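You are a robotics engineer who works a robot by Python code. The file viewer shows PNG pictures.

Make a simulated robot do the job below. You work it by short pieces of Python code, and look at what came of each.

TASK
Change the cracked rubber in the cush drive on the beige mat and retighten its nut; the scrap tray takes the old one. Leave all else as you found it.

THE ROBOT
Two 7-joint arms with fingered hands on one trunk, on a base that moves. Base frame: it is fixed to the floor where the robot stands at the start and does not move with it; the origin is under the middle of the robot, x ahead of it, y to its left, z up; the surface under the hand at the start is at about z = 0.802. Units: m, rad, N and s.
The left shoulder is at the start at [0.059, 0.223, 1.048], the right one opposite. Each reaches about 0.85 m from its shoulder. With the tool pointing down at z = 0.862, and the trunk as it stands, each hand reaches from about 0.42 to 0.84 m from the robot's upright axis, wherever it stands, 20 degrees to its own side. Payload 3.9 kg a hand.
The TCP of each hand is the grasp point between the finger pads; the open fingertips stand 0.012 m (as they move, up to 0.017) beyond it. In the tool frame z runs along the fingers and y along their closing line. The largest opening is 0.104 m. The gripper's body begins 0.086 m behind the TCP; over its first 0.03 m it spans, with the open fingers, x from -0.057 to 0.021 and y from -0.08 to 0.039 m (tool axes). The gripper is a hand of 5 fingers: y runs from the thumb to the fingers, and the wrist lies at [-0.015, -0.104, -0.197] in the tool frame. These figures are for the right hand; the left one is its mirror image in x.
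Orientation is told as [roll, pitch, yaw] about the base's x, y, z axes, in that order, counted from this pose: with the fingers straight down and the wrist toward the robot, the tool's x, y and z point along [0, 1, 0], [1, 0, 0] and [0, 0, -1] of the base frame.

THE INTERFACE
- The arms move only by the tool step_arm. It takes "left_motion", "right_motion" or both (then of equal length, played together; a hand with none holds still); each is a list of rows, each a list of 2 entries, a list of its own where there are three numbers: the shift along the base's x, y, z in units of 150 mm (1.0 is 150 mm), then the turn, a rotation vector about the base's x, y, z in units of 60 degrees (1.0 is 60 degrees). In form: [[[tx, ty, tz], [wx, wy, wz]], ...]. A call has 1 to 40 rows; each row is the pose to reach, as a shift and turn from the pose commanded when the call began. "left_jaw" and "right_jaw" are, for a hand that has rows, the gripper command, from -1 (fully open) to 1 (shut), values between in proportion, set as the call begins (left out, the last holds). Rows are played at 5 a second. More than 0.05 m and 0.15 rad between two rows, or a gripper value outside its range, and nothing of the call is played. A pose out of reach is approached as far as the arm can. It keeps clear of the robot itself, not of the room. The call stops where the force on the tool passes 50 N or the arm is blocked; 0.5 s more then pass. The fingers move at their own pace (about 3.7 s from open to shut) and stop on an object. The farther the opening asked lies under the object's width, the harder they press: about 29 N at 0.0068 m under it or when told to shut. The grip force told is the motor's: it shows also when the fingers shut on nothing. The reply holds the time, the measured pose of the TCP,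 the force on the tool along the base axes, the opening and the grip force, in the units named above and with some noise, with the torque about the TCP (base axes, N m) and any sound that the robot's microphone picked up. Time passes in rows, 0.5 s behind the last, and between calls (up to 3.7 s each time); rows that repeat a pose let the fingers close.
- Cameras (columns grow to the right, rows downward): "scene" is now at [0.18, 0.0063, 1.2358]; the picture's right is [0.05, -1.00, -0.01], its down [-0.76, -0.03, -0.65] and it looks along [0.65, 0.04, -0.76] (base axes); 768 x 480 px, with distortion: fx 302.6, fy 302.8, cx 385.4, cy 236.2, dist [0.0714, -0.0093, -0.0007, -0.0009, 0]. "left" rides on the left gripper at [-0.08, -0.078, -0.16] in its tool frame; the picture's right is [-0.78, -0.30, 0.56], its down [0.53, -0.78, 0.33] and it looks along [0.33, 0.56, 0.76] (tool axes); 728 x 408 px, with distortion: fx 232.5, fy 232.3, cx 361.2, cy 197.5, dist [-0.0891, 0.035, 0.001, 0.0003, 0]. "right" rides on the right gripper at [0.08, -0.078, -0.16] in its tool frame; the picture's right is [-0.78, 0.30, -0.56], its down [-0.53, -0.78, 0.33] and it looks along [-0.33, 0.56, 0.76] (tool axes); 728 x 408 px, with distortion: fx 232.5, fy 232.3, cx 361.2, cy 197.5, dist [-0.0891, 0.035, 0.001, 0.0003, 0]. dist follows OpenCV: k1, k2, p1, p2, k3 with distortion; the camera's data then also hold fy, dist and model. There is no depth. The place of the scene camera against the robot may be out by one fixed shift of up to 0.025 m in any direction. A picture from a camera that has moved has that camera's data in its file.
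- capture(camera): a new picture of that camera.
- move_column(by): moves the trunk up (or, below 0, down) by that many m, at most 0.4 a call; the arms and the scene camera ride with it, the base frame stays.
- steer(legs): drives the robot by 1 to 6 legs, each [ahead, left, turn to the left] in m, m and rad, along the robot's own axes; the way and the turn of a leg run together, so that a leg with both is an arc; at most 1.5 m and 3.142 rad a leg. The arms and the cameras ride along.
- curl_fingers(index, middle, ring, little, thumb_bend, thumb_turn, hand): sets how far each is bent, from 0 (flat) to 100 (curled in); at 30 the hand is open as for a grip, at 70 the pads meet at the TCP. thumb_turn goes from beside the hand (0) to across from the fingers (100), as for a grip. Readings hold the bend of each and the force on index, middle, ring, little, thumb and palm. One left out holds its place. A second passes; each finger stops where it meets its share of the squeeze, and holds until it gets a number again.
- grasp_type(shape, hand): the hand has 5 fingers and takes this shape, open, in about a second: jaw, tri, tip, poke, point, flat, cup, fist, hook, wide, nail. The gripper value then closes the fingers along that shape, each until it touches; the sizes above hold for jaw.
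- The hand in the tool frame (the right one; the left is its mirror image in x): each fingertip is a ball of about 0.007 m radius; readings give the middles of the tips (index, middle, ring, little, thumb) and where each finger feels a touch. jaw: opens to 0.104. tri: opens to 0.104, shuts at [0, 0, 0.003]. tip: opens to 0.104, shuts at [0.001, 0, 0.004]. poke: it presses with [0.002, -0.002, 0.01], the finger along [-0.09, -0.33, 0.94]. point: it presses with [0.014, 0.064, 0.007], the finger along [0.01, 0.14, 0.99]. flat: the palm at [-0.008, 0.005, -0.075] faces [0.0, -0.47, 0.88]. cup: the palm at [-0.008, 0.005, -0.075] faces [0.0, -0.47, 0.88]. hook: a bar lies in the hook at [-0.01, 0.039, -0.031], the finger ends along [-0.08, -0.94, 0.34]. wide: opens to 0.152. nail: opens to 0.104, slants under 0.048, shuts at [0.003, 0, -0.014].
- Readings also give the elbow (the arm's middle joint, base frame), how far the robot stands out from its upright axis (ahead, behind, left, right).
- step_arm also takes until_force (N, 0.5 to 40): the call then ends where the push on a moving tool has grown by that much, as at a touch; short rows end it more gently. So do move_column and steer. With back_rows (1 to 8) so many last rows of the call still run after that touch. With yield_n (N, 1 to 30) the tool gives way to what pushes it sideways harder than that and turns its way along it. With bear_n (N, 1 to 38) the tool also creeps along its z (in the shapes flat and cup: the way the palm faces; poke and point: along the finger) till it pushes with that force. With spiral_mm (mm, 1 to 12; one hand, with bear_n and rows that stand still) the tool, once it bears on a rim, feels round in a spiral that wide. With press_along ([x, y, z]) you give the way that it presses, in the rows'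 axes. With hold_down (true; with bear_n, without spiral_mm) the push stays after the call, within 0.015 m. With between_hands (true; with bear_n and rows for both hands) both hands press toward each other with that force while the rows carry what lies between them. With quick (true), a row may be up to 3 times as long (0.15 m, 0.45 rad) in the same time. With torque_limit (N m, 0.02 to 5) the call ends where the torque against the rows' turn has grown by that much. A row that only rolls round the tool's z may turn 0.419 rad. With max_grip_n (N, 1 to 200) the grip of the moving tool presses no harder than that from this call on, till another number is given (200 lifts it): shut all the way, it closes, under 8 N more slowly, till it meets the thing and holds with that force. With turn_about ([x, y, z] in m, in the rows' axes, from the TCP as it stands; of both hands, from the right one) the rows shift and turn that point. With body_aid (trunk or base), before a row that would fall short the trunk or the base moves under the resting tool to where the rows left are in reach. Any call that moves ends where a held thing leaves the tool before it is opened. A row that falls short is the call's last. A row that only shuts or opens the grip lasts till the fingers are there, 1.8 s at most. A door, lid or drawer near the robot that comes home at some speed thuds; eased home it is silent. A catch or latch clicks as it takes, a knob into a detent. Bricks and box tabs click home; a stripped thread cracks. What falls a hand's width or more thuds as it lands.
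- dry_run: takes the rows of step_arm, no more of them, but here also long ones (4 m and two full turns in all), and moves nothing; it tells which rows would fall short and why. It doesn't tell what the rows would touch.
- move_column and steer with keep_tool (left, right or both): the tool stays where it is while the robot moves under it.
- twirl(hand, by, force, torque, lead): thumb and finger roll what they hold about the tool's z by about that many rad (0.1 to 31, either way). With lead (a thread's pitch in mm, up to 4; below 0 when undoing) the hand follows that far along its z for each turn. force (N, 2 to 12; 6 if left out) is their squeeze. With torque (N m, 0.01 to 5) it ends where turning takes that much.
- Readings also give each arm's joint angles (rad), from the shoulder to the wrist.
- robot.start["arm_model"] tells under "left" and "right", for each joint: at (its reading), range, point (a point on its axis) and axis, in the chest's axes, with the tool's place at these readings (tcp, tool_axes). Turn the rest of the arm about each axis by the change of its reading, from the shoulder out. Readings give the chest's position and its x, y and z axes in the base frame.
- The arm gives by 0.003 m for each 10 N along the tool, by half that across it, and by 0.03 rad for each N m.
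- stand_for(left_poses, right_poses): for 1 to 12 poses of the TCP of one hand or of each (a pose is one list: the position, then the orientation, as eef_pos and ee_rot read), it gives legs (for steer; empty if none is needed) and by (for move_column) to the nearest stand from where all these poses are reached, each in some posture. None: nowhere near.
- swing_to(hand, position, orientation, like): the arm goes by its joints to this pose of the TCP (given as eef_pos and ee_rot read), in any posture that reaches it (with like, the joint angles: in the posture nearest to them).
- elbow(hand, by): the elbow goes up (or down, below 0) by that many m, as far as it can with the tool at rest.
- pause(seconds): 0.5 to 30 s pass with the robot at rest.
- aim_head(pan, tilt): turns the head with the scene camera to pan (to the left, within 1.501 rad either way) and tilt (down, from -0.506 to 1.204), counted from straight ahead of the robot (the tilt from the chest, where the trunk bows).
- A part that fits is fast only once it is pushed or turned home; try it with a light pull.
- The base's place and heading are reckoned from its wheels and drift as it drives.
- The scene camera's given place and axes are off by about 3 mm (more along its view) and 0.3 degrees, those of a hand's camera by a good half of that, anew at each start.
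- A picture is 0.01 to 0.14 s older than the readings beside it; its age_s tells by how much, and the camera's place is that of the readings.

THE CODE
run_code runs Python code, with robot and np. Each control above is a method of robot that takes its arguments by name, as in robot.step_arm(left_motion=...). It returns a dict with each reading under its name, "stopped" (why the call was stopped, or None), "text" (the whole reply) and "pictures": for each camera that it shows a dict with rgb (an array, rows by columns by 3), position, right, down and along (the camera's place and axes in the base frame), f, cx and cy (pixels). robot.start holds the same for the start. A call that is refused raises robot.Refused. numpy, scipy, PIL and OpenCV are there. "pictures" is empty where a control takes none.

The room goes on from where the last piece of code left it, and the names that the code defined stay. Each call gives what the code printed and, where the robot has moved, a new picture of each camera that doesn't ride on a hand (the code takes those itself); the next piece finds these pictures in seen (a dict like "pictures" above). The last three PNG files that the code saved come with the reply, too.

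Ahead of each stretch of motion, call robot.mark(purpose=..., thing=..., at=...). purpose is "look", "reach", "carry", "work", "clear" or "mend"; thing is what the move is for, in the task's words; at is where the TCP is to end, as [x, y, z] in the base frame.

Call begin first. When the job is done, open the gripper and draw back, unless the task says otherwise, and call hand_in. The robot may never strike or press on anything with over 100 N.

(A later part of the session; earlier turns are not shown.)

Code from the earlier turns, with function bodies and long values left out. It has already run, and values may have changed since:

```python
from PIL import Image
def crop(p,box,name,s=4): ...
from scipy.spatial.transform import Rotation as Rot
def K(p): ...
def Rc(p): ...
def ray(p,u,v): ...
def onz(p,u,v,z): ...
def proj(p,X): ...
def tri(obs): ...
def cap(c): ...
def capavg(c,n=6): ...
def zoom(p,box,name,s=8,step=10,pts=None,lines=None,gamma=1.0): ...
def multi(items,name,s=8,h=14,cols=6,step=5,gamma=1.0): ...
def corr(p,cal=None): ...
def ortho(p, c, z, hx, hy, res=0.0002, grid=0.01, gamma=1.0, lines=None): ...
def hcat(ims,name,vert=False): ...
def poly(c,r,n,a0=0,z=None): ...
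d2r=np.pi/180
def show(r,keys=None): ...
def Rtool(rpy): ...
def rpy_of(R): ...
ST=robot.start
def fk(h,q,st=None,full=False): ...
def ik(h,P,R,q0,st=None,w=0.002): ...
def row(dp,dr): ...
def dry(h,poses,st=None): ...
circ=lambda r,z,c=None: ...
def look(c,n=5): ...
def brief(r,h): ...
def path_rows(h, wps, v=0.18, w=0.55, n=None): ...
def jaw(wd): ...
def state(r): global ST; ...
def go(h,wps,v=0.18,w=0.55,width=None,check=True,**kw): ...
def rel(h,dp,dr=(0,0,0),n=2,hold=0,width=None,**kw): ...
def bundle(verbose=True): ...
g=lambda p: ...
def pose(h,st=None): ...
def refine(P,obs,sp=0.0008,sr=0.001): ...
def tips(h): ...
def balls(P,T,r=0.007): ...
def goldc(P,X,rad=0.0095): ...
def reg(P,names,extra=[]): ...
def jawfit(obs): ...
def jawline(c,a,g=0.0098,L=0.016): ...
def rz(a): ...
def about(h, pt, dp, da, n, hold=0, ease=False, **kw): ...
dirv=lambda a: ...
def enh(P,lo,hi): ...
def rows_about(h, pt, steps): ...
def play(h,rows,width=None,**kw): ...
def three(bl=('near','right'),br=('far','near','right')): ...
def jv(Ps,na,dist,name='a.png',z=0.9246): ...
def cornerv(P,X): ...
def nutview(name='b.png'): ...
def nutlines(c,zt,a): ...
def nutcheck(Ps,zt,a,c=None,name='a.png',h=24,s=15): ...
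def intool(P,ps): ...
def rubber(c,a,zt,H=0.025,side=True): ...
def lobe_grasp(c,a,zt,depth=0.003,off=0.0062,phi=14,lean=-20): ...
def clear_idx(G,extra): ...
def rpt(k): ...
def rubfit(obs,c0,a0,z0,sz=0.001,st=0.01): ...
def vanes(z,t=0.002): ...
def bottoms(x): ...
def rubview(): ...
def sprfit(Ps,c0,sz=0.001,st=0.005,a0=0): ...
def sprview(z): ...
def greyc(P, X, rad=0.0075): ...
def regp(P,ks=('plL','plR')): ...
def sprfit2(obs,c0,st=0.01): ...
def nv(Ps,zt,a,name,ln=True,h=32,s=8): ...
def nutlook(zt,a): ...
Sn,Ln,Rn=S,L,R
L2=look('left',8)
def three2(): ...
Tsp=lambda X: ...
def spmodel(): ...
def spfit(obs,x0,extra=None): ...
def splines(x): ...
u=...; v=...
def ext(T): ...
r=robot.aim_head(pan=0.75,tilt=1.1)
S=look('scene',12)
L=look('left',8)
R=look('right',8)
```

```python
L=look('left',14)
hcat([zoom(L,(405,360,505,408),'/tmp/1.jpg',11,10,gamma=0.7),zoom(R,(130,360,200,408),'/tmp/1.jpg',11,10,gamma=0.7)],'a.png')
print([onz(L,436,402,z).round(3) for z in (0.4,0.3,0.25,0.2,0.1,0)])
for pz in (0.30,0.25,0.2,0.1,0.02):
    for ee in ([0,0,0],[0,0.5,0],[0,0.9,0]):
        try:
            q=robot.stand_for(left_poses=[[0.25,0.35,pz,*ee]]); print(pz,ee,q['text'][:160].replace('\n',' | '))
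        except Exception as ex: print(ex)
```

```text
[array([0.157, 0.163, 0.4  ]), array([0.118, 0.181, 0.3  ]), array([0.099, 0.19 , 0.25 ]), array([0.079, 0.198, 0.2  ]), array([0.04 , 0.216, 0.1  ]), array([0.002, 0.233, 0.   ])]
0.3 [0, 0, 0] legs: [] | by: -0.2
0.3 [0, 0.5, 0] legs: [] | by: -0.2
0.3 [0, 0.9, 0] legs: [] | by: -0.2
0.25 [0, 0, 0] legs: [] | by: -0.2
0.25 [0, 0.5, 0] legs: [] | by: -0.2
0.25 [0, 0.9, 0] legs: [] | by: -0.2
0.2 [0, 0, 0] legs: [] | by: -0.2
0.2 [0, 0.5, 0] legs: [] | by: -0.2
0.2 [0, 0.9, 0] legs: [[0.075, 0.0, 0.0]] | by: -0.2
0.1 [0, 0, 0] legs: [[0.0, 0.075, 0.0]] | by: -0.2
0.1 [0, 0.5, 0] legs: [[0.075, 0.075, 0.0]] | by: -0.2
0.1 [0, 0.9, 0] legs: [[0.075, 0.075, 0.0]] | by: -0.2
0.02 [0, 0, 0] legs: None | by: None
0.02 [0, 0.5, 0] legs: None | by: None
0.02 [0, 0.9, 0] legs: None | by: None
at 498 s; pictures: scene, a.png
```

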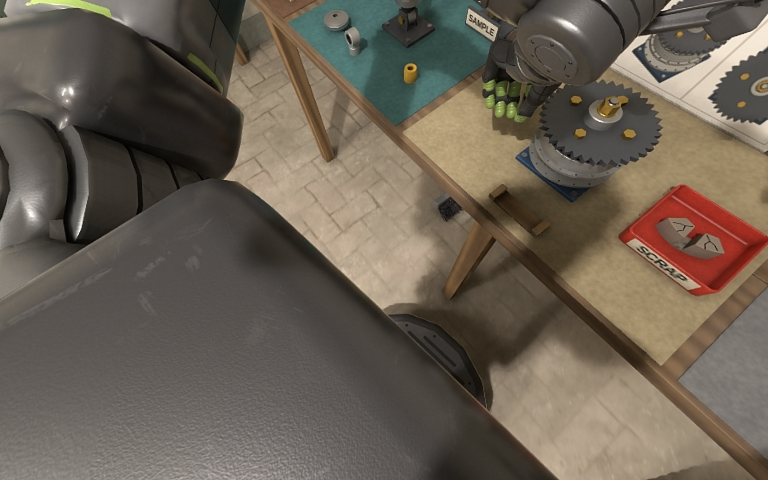

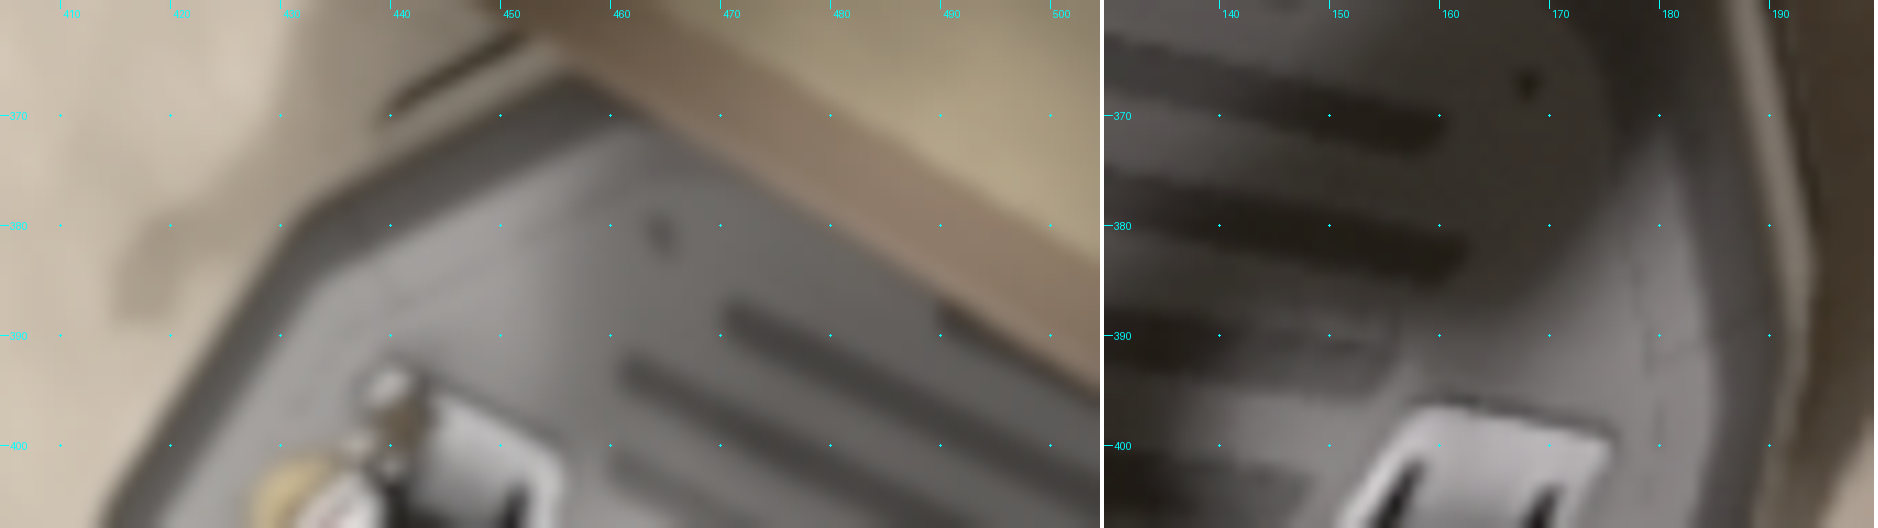

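```python
def enh(P,box,s,lo=2,hi=99.5):
    a=P['rgb'][box[1]:box[3],box[0]:box[2]].astype(float); l_,h_=np.percentile(a,lo),np.percentile(a,hi)
    return Image.fromarray(np.clip((a-l_)/(h_-l_)*255,0,255).astype(np.uint8)).resize(((box[2]-box[0])*s,(box[3]-box[1])*s),Image.BICUBIC)
enh(L,(230,270,520,408),6,25).save('a.png'); enh(Ln,(560,260,728,408),7).save('b.png'); enh(S,(230,60,520,420),3,20).save('c.png')
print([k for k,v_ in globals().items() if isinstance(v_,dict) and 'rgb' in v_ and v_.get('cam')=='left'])
for k,v_ in list(globals().items()):
    if isinstance(v_,dict) and 'rgb' in v_ and 'dist' in v_:
        uv=proj(v_,[0.08,0.198,0.2])[0]; 
        if 0<uv[0]<728 and 0<uv[1]<408 and v_['rgb'].shape[0]==408: print(k,uv.round(),np.round(v_['position'],2))
```

```text
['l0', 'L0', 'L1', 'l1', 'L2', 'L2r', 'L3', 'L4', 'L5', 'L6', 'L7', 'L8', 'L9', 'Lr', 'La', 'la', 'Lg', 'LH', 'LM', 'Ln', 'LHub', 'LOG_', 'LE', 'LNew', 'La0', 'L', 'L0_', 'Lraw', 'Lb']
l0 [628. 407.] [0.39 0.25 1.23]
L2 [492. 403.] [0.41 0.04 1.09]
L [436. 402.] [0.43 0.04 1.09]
at 498 s; pictures: a.png, b.png, c.png
```

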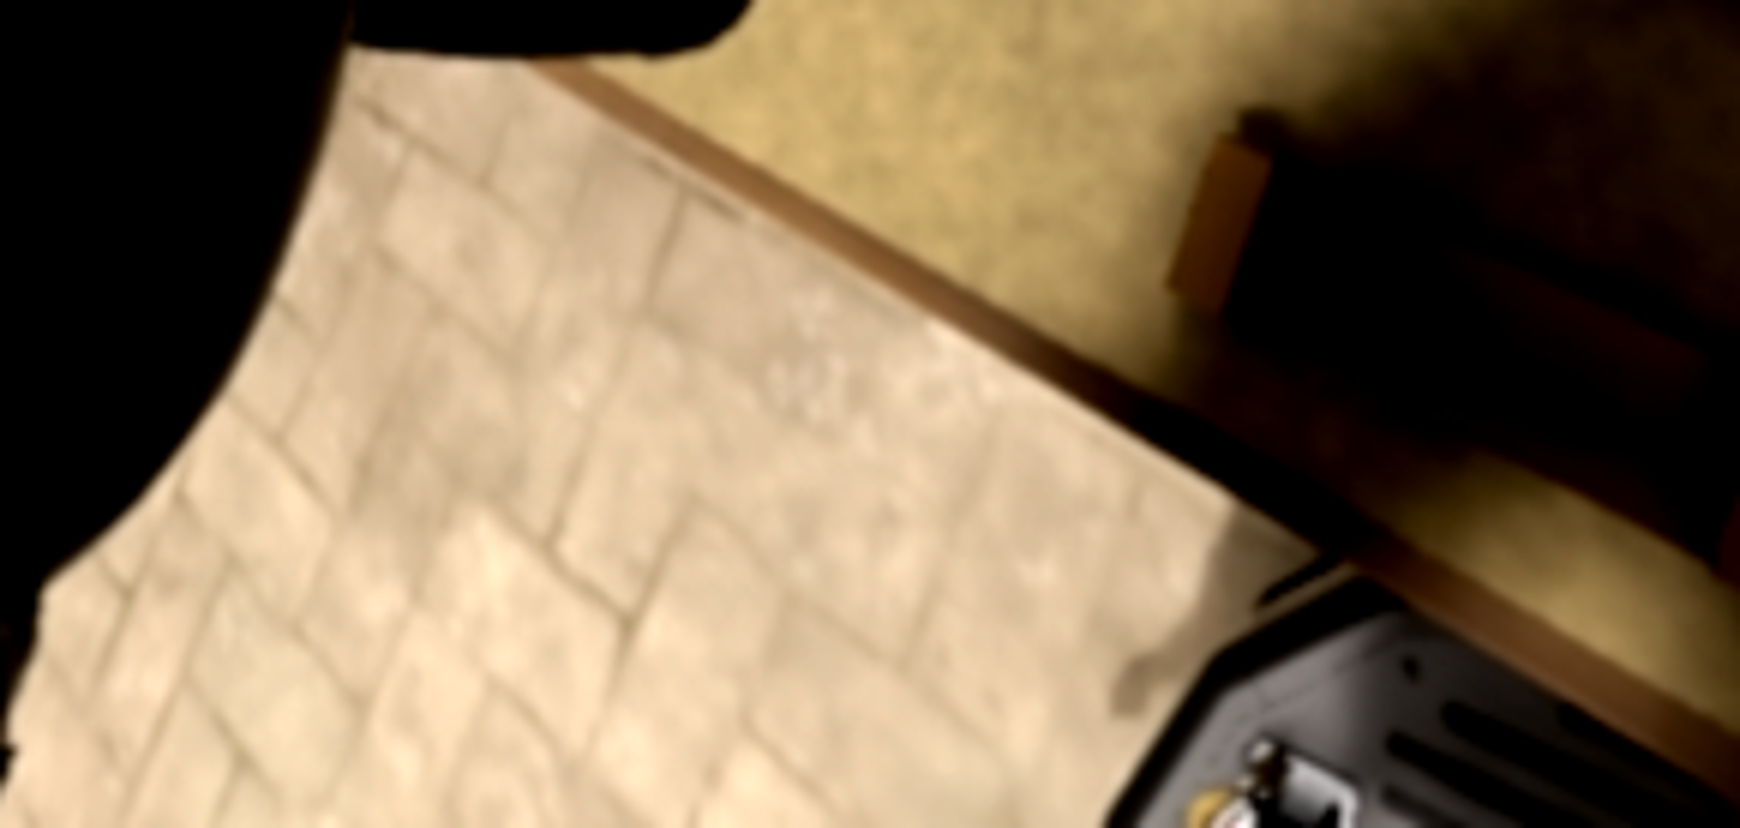

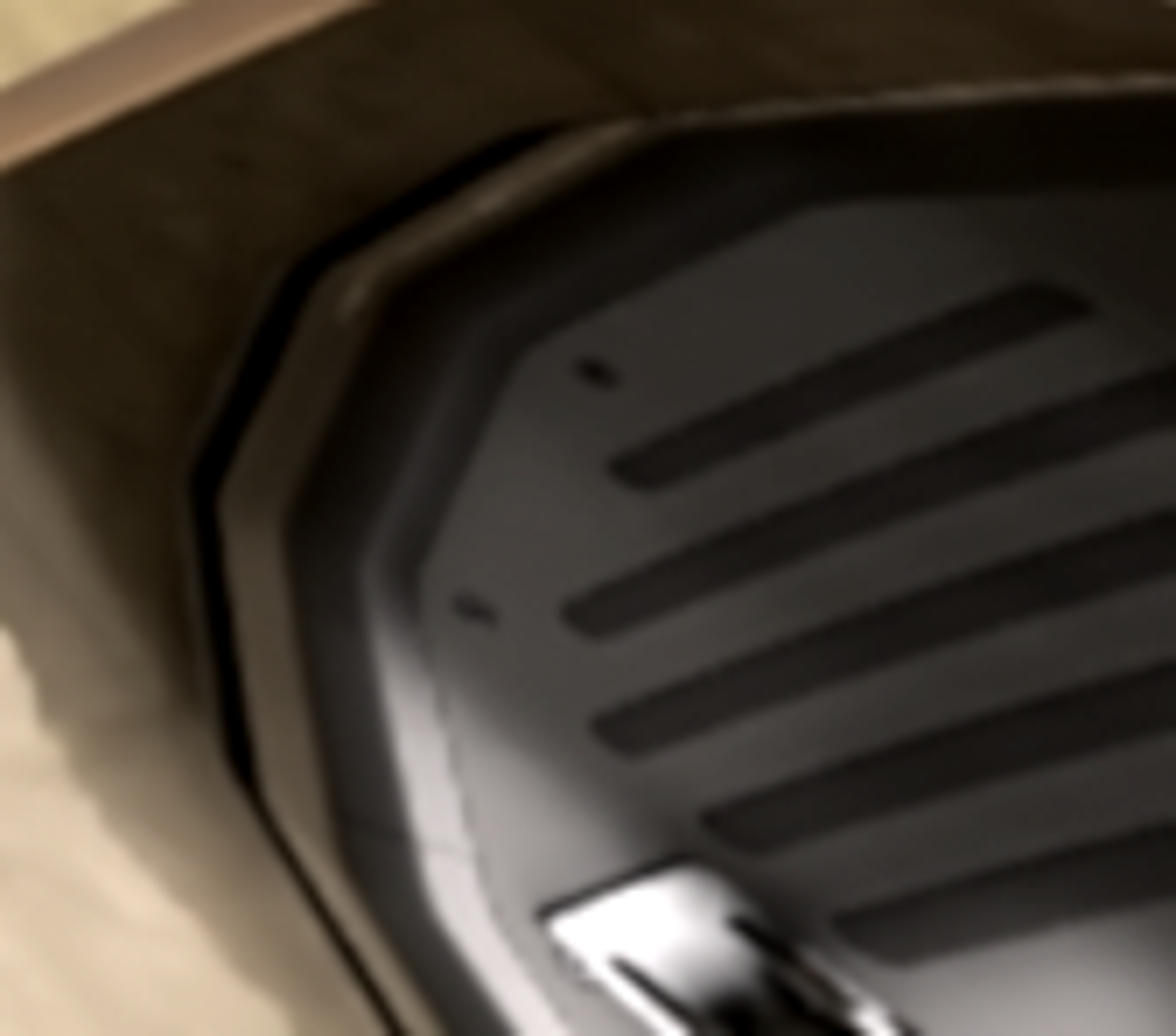

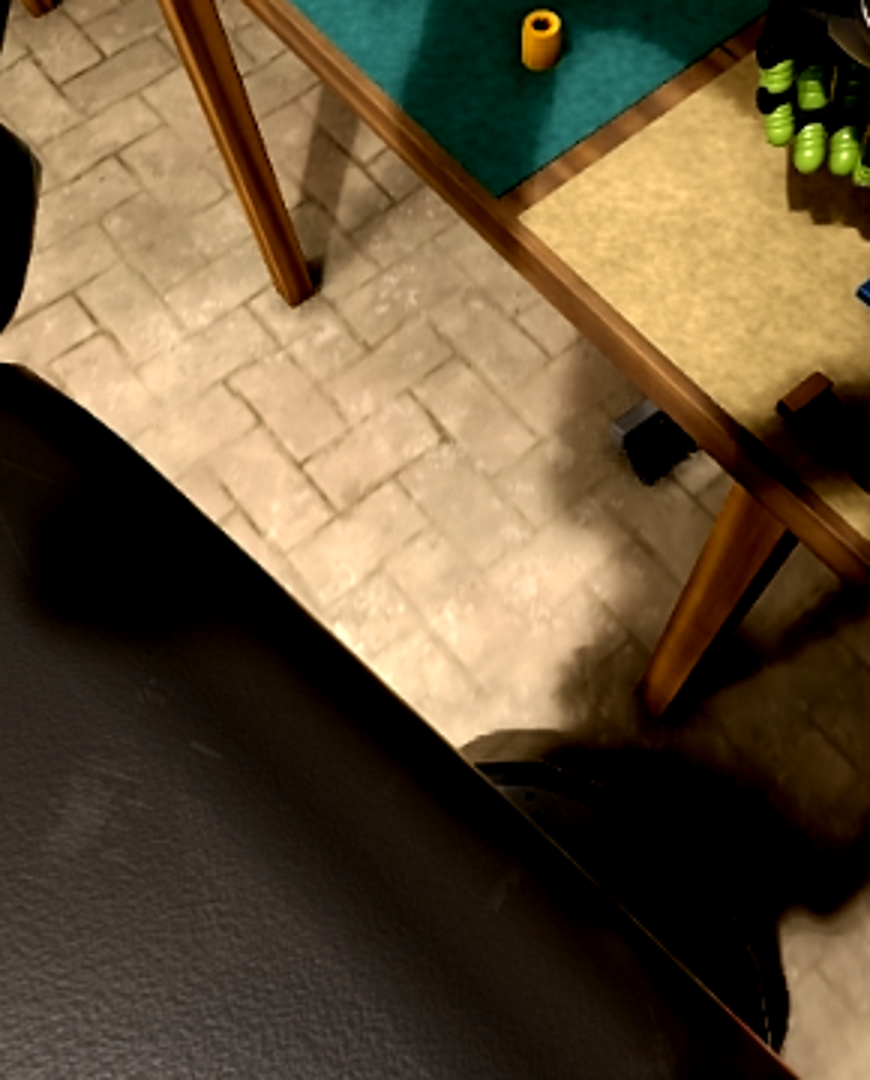

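```python
hcat([ortho(q,[0.12,0.18],0.2,0.14,0.14,0.0005,0.05,gamma=0.7) for q in (L2,Ln,L)],'a.png')
hcat([zoom(L2,(460,360,530,408),'/tmp/1.jpg',11,10,gamma=0.7),zoom(L,(405,360,475,408),'/tmp/1.jpg',11,10,gamma=0.7)],'b.png')
```

```text
at 498 s; pictures: a.png, b.png
```

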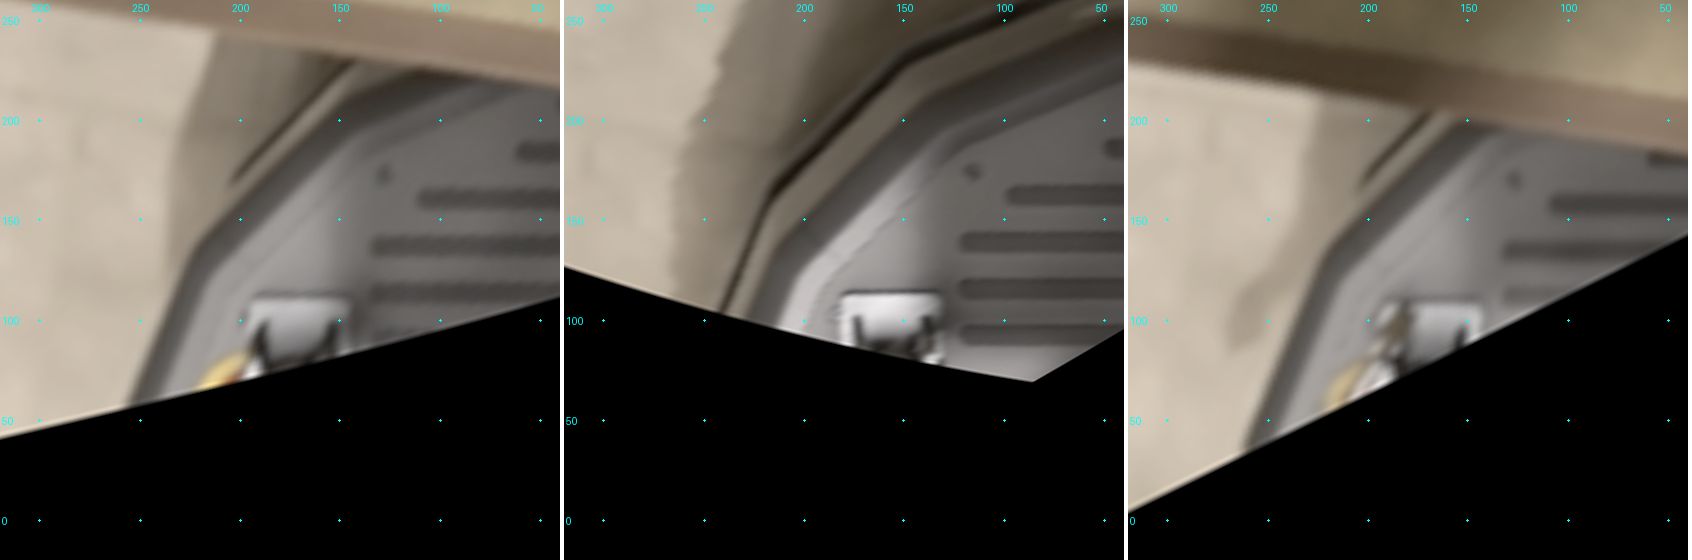

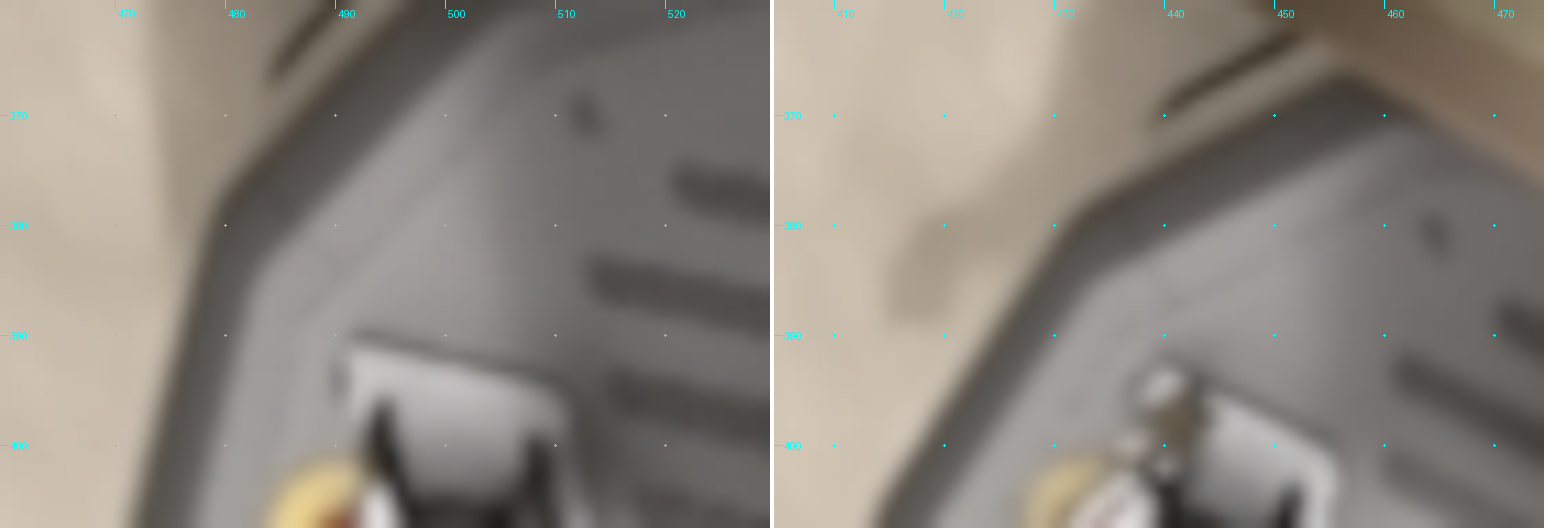

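```python
for cand in ([0.32,0.42,0.92,0,10,75],[0.33,0.42,0.92,0,15,60],[0.34,0.42,0.92,0,15,45]):
    d=robot.dry_run(left_motion=path_rows('left',[cand])); print(cand,d['text'][:200])
    if 'every row' in d['text']: break
robot.mark(purpose='mend',thing='spanner',at=cand[:3])
r=go('left',[cand],v=0.16,width=0.04,max_grip_n=200); print(r['left_joint angles'],r['left_elbow'])
L=look('left',10); Image.fromarray(L['rgb']).resize((1456,816),Image.BICUBIC).save('l.png')
```

```text
[0.32, 0.42, 0.92, 0, 10, 75] every row is in reach
left fingertips at the last pose, as now bent (base frame): [[0.328, 0.425, 0.915], [0.311, 0.427, 0.915], [0.294, 0.431, 0.919], [0.281, 0.44, 0.93], [0.32, 0.418, 0.917]]
t 501.6 left pos [0.3201, 0.4203, 0.9181] rot [0.0, 10.08, 74.66] F [0.1, -1.0, 0.4] M [0.03, 0.01, -0.01] w 0.0395 g 0.2 ff [0.0, 0.0, 0.1, 0.0, 0.0, 0.1] stop None
    {"left joints allow a turn about the tool's z of": [4.712, -1.047]}
[2.075, 1.578, -1.902, 2.332, 1.196, -1.84, 1.99] [0.0566, 0.5511, 1.1117]
at 502 s; pictures: scene, l.png
```

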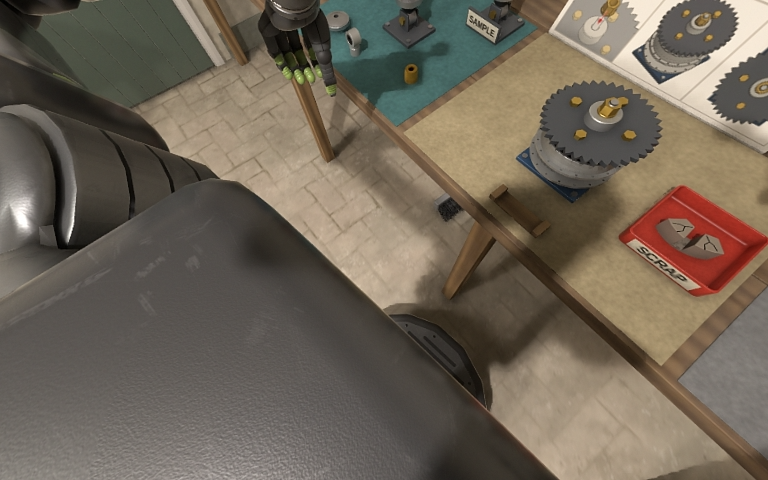

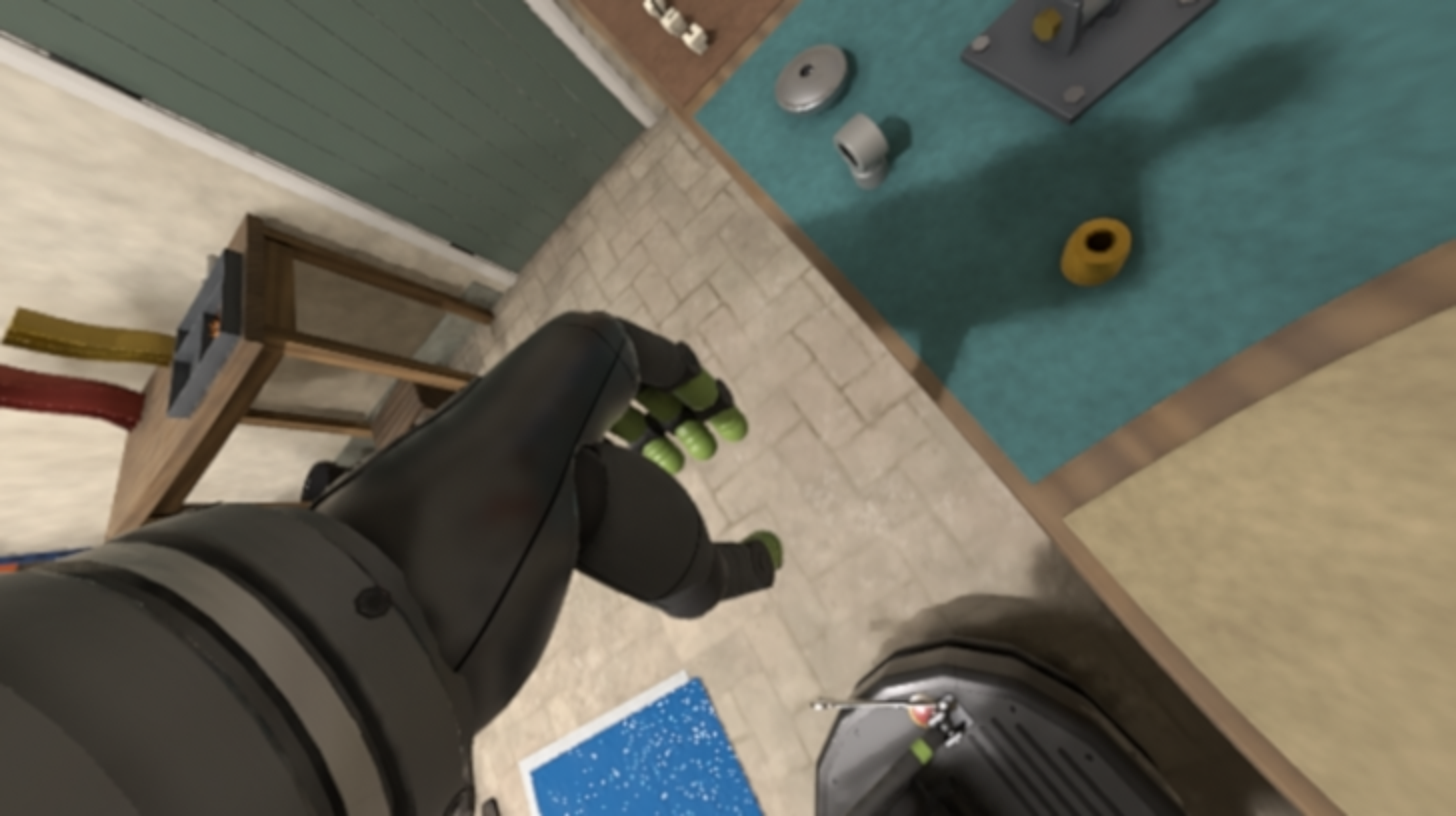

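```python
LA=look('left',20)
zoom(LA,(390,315,510,408),'a.png',13,10,gamma=0.75)
print(LA['position'])
for z in (0.2,0.25,0.3,0.35,0.4): print(z,onz(LA,408,353,z).round(3),onz(LA,474,352,z).round(3))
```

```text
[0.38222085 0.35443007 1.08965893]
0.2 [-0.099  0.281  0.2  ] [0.098 0.164 0.2  ]
0.25 [-0.072  0.286  0.25 ] [0.114 0.175 0.25 ]
0.3 [-0.045  0.29   0.3  ] [0.13  0.185 0.3  ]
0.35 [-0.018  0.294  0.35 ] [0.146 0.196 0.35 ]
0.4 [0.009 0.298 0.4  ] [0.162 0.207 0.4  ]
at 502 s; pictures: a.png
```

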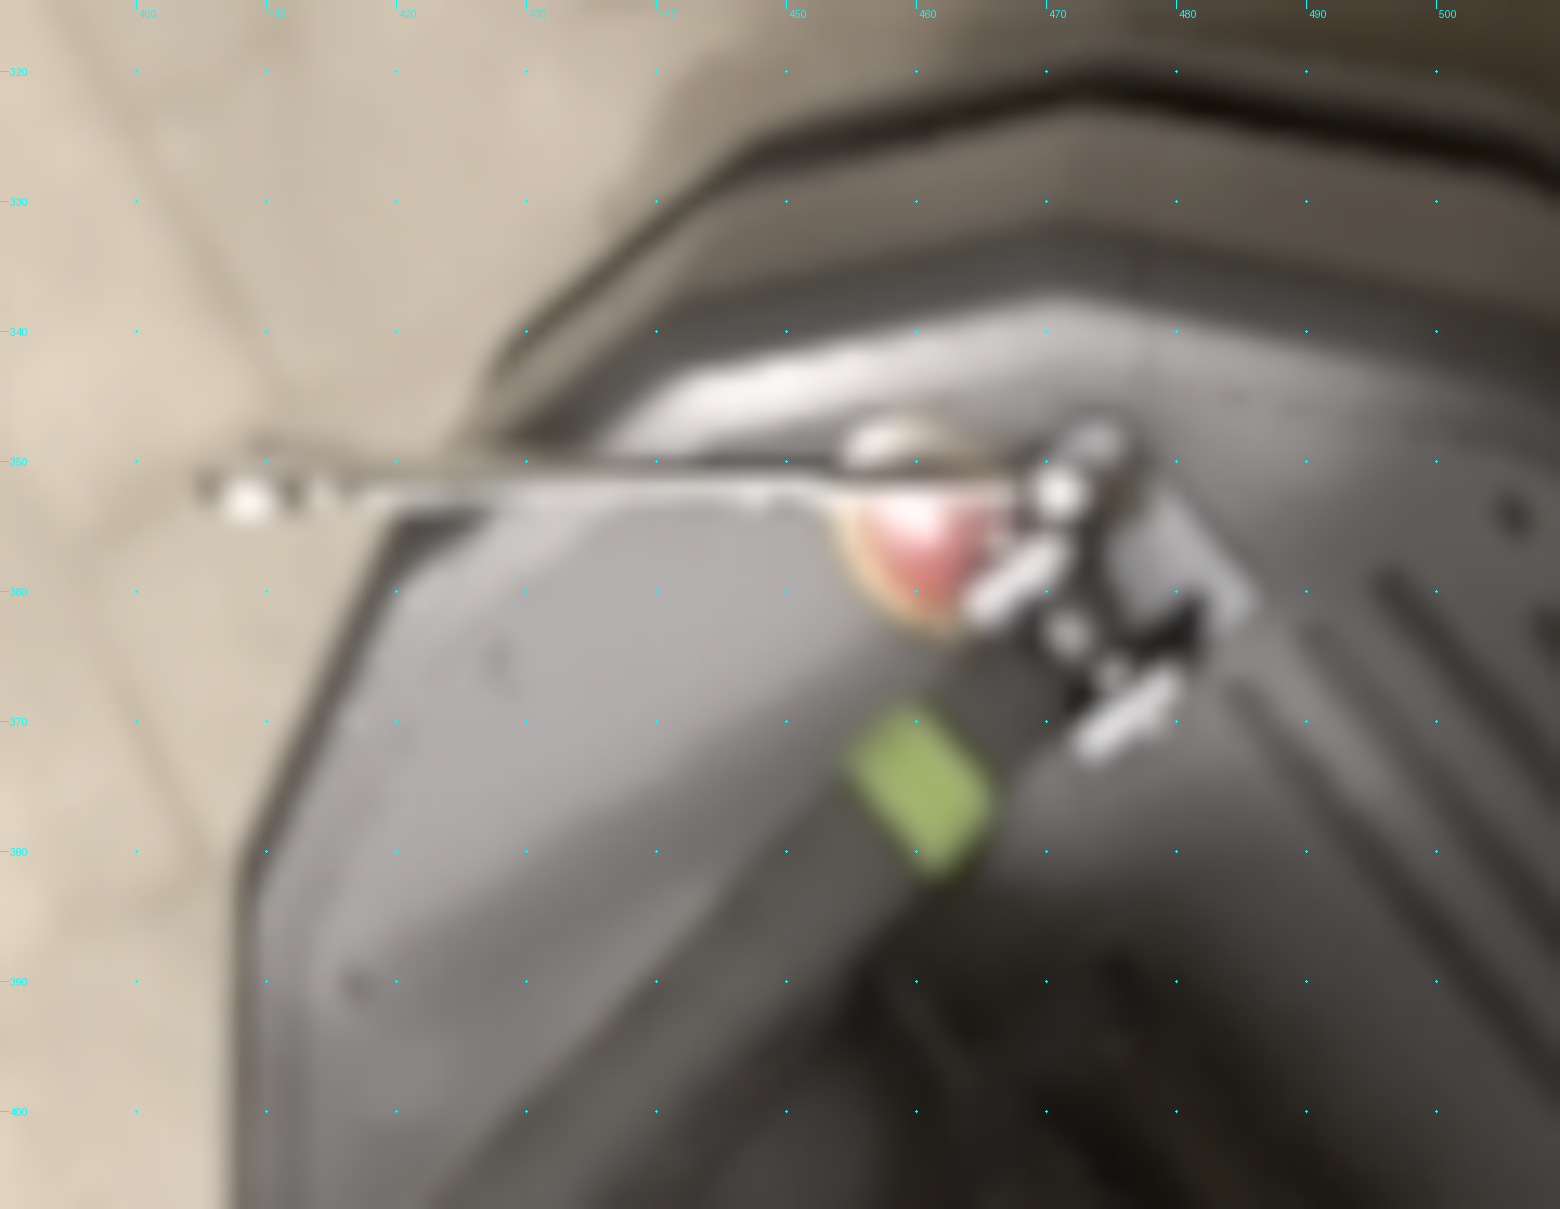

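```python
for z in (0,0.2,0.4,0.6): print('blue corner',z,onz(LA,349,339,z).round(2),onz(LA,262,382,z).round(2),proj(L2,onz(LA,349,339,z)).round())
AM=robot.start['arm_model']['left']
def fk(q,st=None):
    st=st or ST; cp=np.array(st['chest position']); Ax=np.array(st['chest axes']).T
    Rr_=np.eye(3); t=np.zeros(3); pts=[]
    for i in range(7):
        p_=np.array(AM['point'][i]); a_=np.array(AM['axis'][i]); pts.append(Rr_@p_+t)
        Ri=Rot.from_rotvec(a_*(q[i]-AM['at'][i])).as_matrix(); t=t+Rr_@(p_-Ri@p_); Rr_=Rr_@Ri
    pts.append(Rr_@np.array(AM['tcp'])+t)
    return np.array(pts)@Ax.T+cp, Ax@Rr_@np.array(AM['tool_axes']).T
print(fk(r['left_joint angles'],r)[0].round(3))
def from_wrist(wp,e): return [*(np.array(wp)-Rtool(np.array(e)*d2r)@np.array([0.015,-0.104,-0.197])),*e]
W=[from_wrist(a,b) for a,b in (([0.24,0.45,1.10],[0,3,40]),([0.18,0.52,1.02],[0,0,0]),([0.15,0.55,0.92],[0,0,-42]),([0.14,0.53,0.82],[0,0,-85]),([0.136,0.49,0.72],[0,0,-123]))]
print(np.round(W,3))
rows=path_rows('left',W,0.2,0.6); print(len(rows)); print(robot.dry_run(left_motion=rows[:40])['text'])
```

```text
blue corner 0 [-0.44  0.48  0.  ] [-1.17  0.63  0.  ] [[443. 568.]]
blue corner 0.2 [-0.29  0.46  0.2 ] [-0.88  0.58  0.2 ] [[422. 552.]]
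blue corner 0.4 [-0.14  0.43  0.4 ] [-0.6   0.53  0.4 ] [[392. 531.]]
blue corner 0.6 [0.01 0.41 0.6 ] [-0.31  0.48  0.6 ] [[349. 504.]]
[[0.035 0.154 1.113]
 [0.035 0.223 1.113]
 [0.034 0.321 1.113]
 [0.053 0.551 1.114]
 [0.137 0.499 1.121]
 [0.286 0.358 1.134]
 [0.293 0.383 1.085]
 [0.319 0.42  0.921]]
[[   0.321    0.499    0.898    0.       3.      40.   ]
 [   0.284    0.505    0.823    0.       0.       0.   ]
 [   0.217    0.469    0.723    0.       0.     -42.   ]
 [   0.134    0.425    0.623    0.       0.     -85.   ]
 [   0.067    0.411    0.523    0.       0.    -123.   ]]
33
left hand would fall short: row 29, 30, 31, 32, 33 (row 29: joint 6, 7 at its end (1 is at the shoulder); short by 0.002 m and 1.134 rad; another posture of the arm reaches the last pose; with body_aid the robot looks for a place from which the rows are in reach)
left fingertips at the last pose, as now bent (base frame): [[0.048, 0.392, 0.52], [0.063, 0.383, 0.52], [0.076, 0.373, 0.524], [0.088, 0.363, 0.536], [0.083, 0.435, 0.521]]
at 502 s; pictures: scene
```

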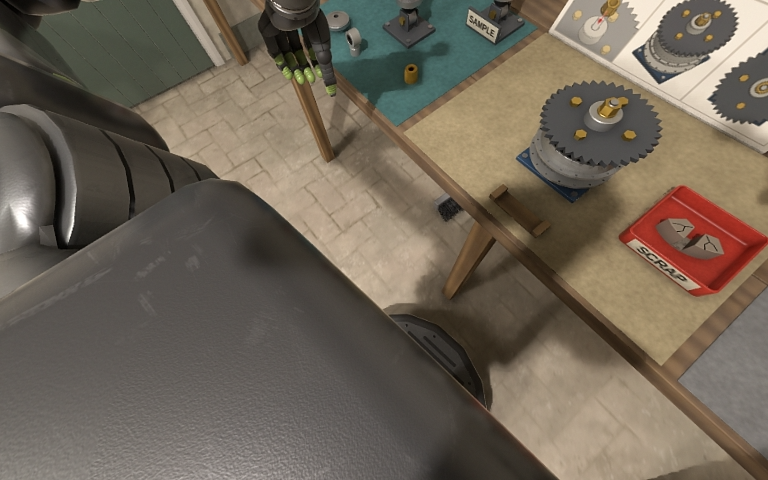

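```python
w1=from_wrist([0.19,0.50,1.04],[0,5,62]); print(np.round(w1,3))
robot.mark(purpose='mend',thing='spanner',at=[float(v_) for v_ in w1[:3]])
r=go('left',[w1],v=0.18); print(r['left_joint angles'],r['left_elbow'])
LB=look('left',16); Image.fromarray(LB['rgb']).resize((1456,816),Image.BICUBIC).save('l.png')
print([proj(LB,onz(LA,349,339,z))[0].round() for z in (0,0.2,0.4,0.6)])
u,v=proj(LB,[0.04,0.235,0.3])[0]; zoom(LB,(u-60,v-45,u+60,min(408,v+45)),'a.png',12,10,gamma=0.8)
```

```text
[ 0.244  0.569  0.835  0.     5.    62.   ]
t 503.6 left pos [0.2459, 0.5683, 0.8363] rot [-0.29, 4.7, 62.28] F [-1.0, 1.1, 0.4] M [-0.04, 0.0, -0.01] w 0.0395 g 0.1 ff [0.0, 0.0, 0.0, 0.0, 0.0, 0.0] stop None
    {"left joints allow a turn about the tool's z of": [4.014, -1.745]}
[2.007, 2.14, -2.009, 2.201, 0.808, -1.36, 1.25] [-0.1104, 0.5071, 1.0505]
[array([398., 423.]), array([405., 429.]), array([417., 440.]), array([444., 465.])]
Traceback (most recent call last):
  File "code135", line 6, in <module>
    u,v=proj(LB,[0.04,0.235,0.3])[0]; zoom(LB,(u-60,v-45,u+60,min(408,v+45)),'a.png',12,10,gamma=0.8)
                                      ~~~~^^^^^^^^^^^^^^^^^^^^^^^^^^^^^^^^^^^^^^^^^^^^^^^^^^^^^^^^^^^
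  File "code3", line 7, in zoom
    im=Image.fromarray(a).crop(box); im=im.resize((im.width*s,im.height*s),Image.BICUBIC)
ValueError: Coordinate 'lower' is less than 'upper'
at 504 s; pictures: scene, l.png
```

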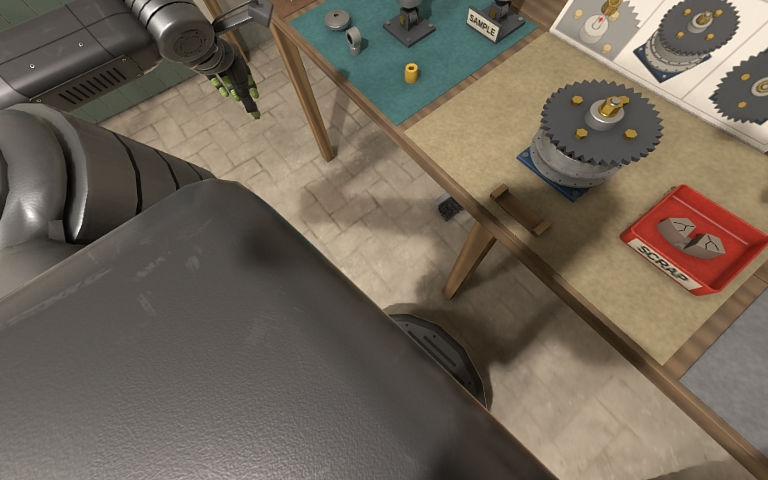

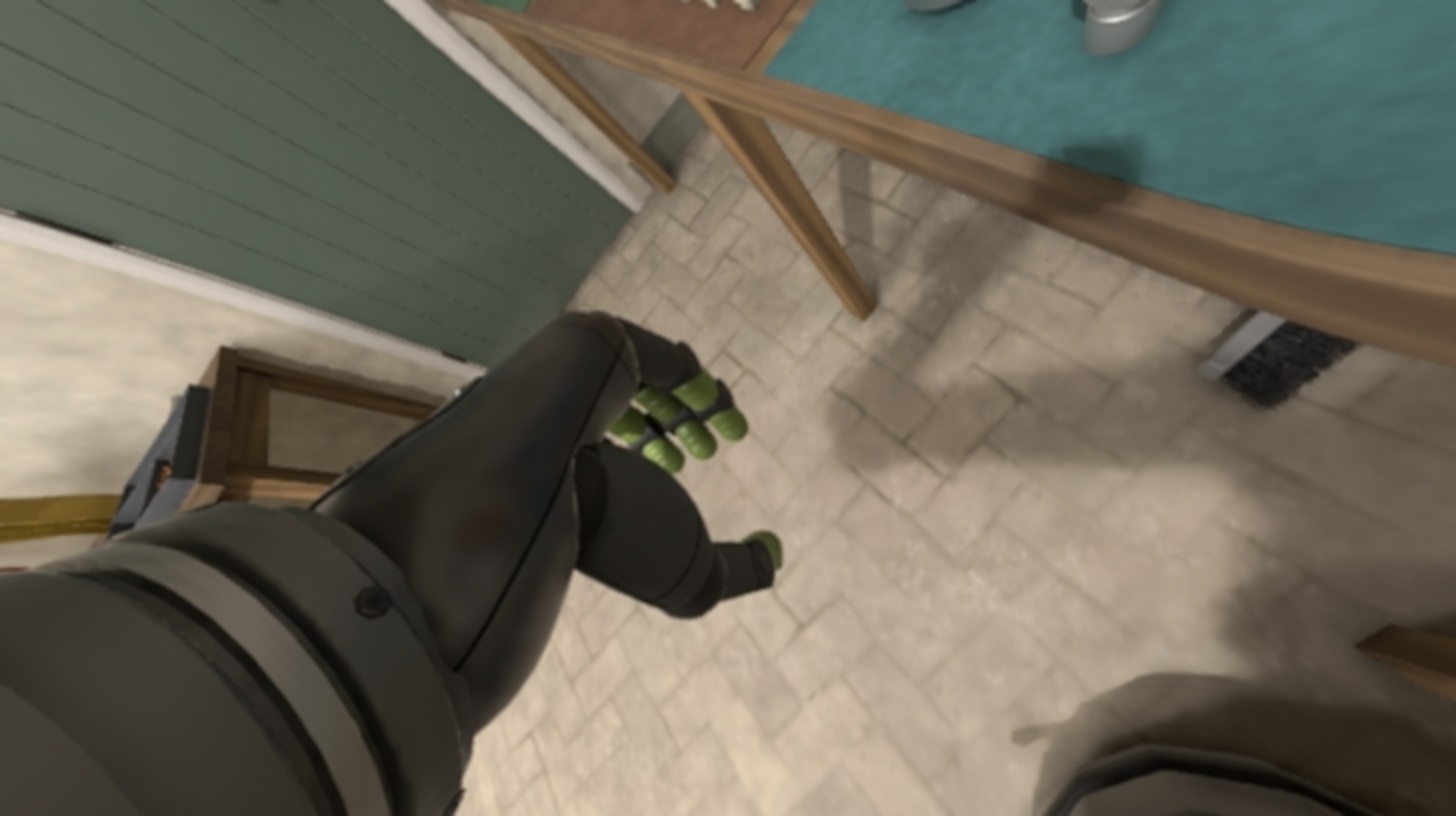

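```python
W=[from_wrist([0.15,0.54,0.93],[0,0,10]),from_wrist([0.10,0.55,0.82],[0,0,-35]),[0.11,0.45,0.53,0,0,-70]]
robot.mark(purpose='mend',thing='spanner',at=[0.11,0.45,0.53])
r=go('left',W,v=0.18,w=0.6); print(r['left_joint angles'],r['left_elbow'],r['chest position'])
LC=look('left',16); Image.fromarray(LC['rgb']).resize((1456,816),Image.BICUBIC).save('l.png')
u,v=proj(LC,[0.04,0.235,0.3])[0]; print(u,v); zoom(LC,(u-90,v-70,u+90,v+70),'a.png',8,10,gamma=0.8)
```

```text
t 509.2 left pos [0.1098, 0.451, 0.5304] rot [0.4, 0.06, -70.3] F [-0.5, 0.4, -0.4] M [0.0, -0.01, 0.0] w 0.0395 g 0.1 ff [0.0, 0.0, 0.1, 0.1, 0.0, 0.0] stop None
    {"left joints allow a turn about the tool's z of": [3.491, -2.269]}
[0.555, 1.361, -1.977, 1.4, 0.365, 0.606, 0.079] [0.0697, 0.5432, 1.0304] [-0.0017, 0.0014, 1.1141]
463.78104327640284 142.17741659979836
at 509 s; pictures: scene, l.png, a.png
```

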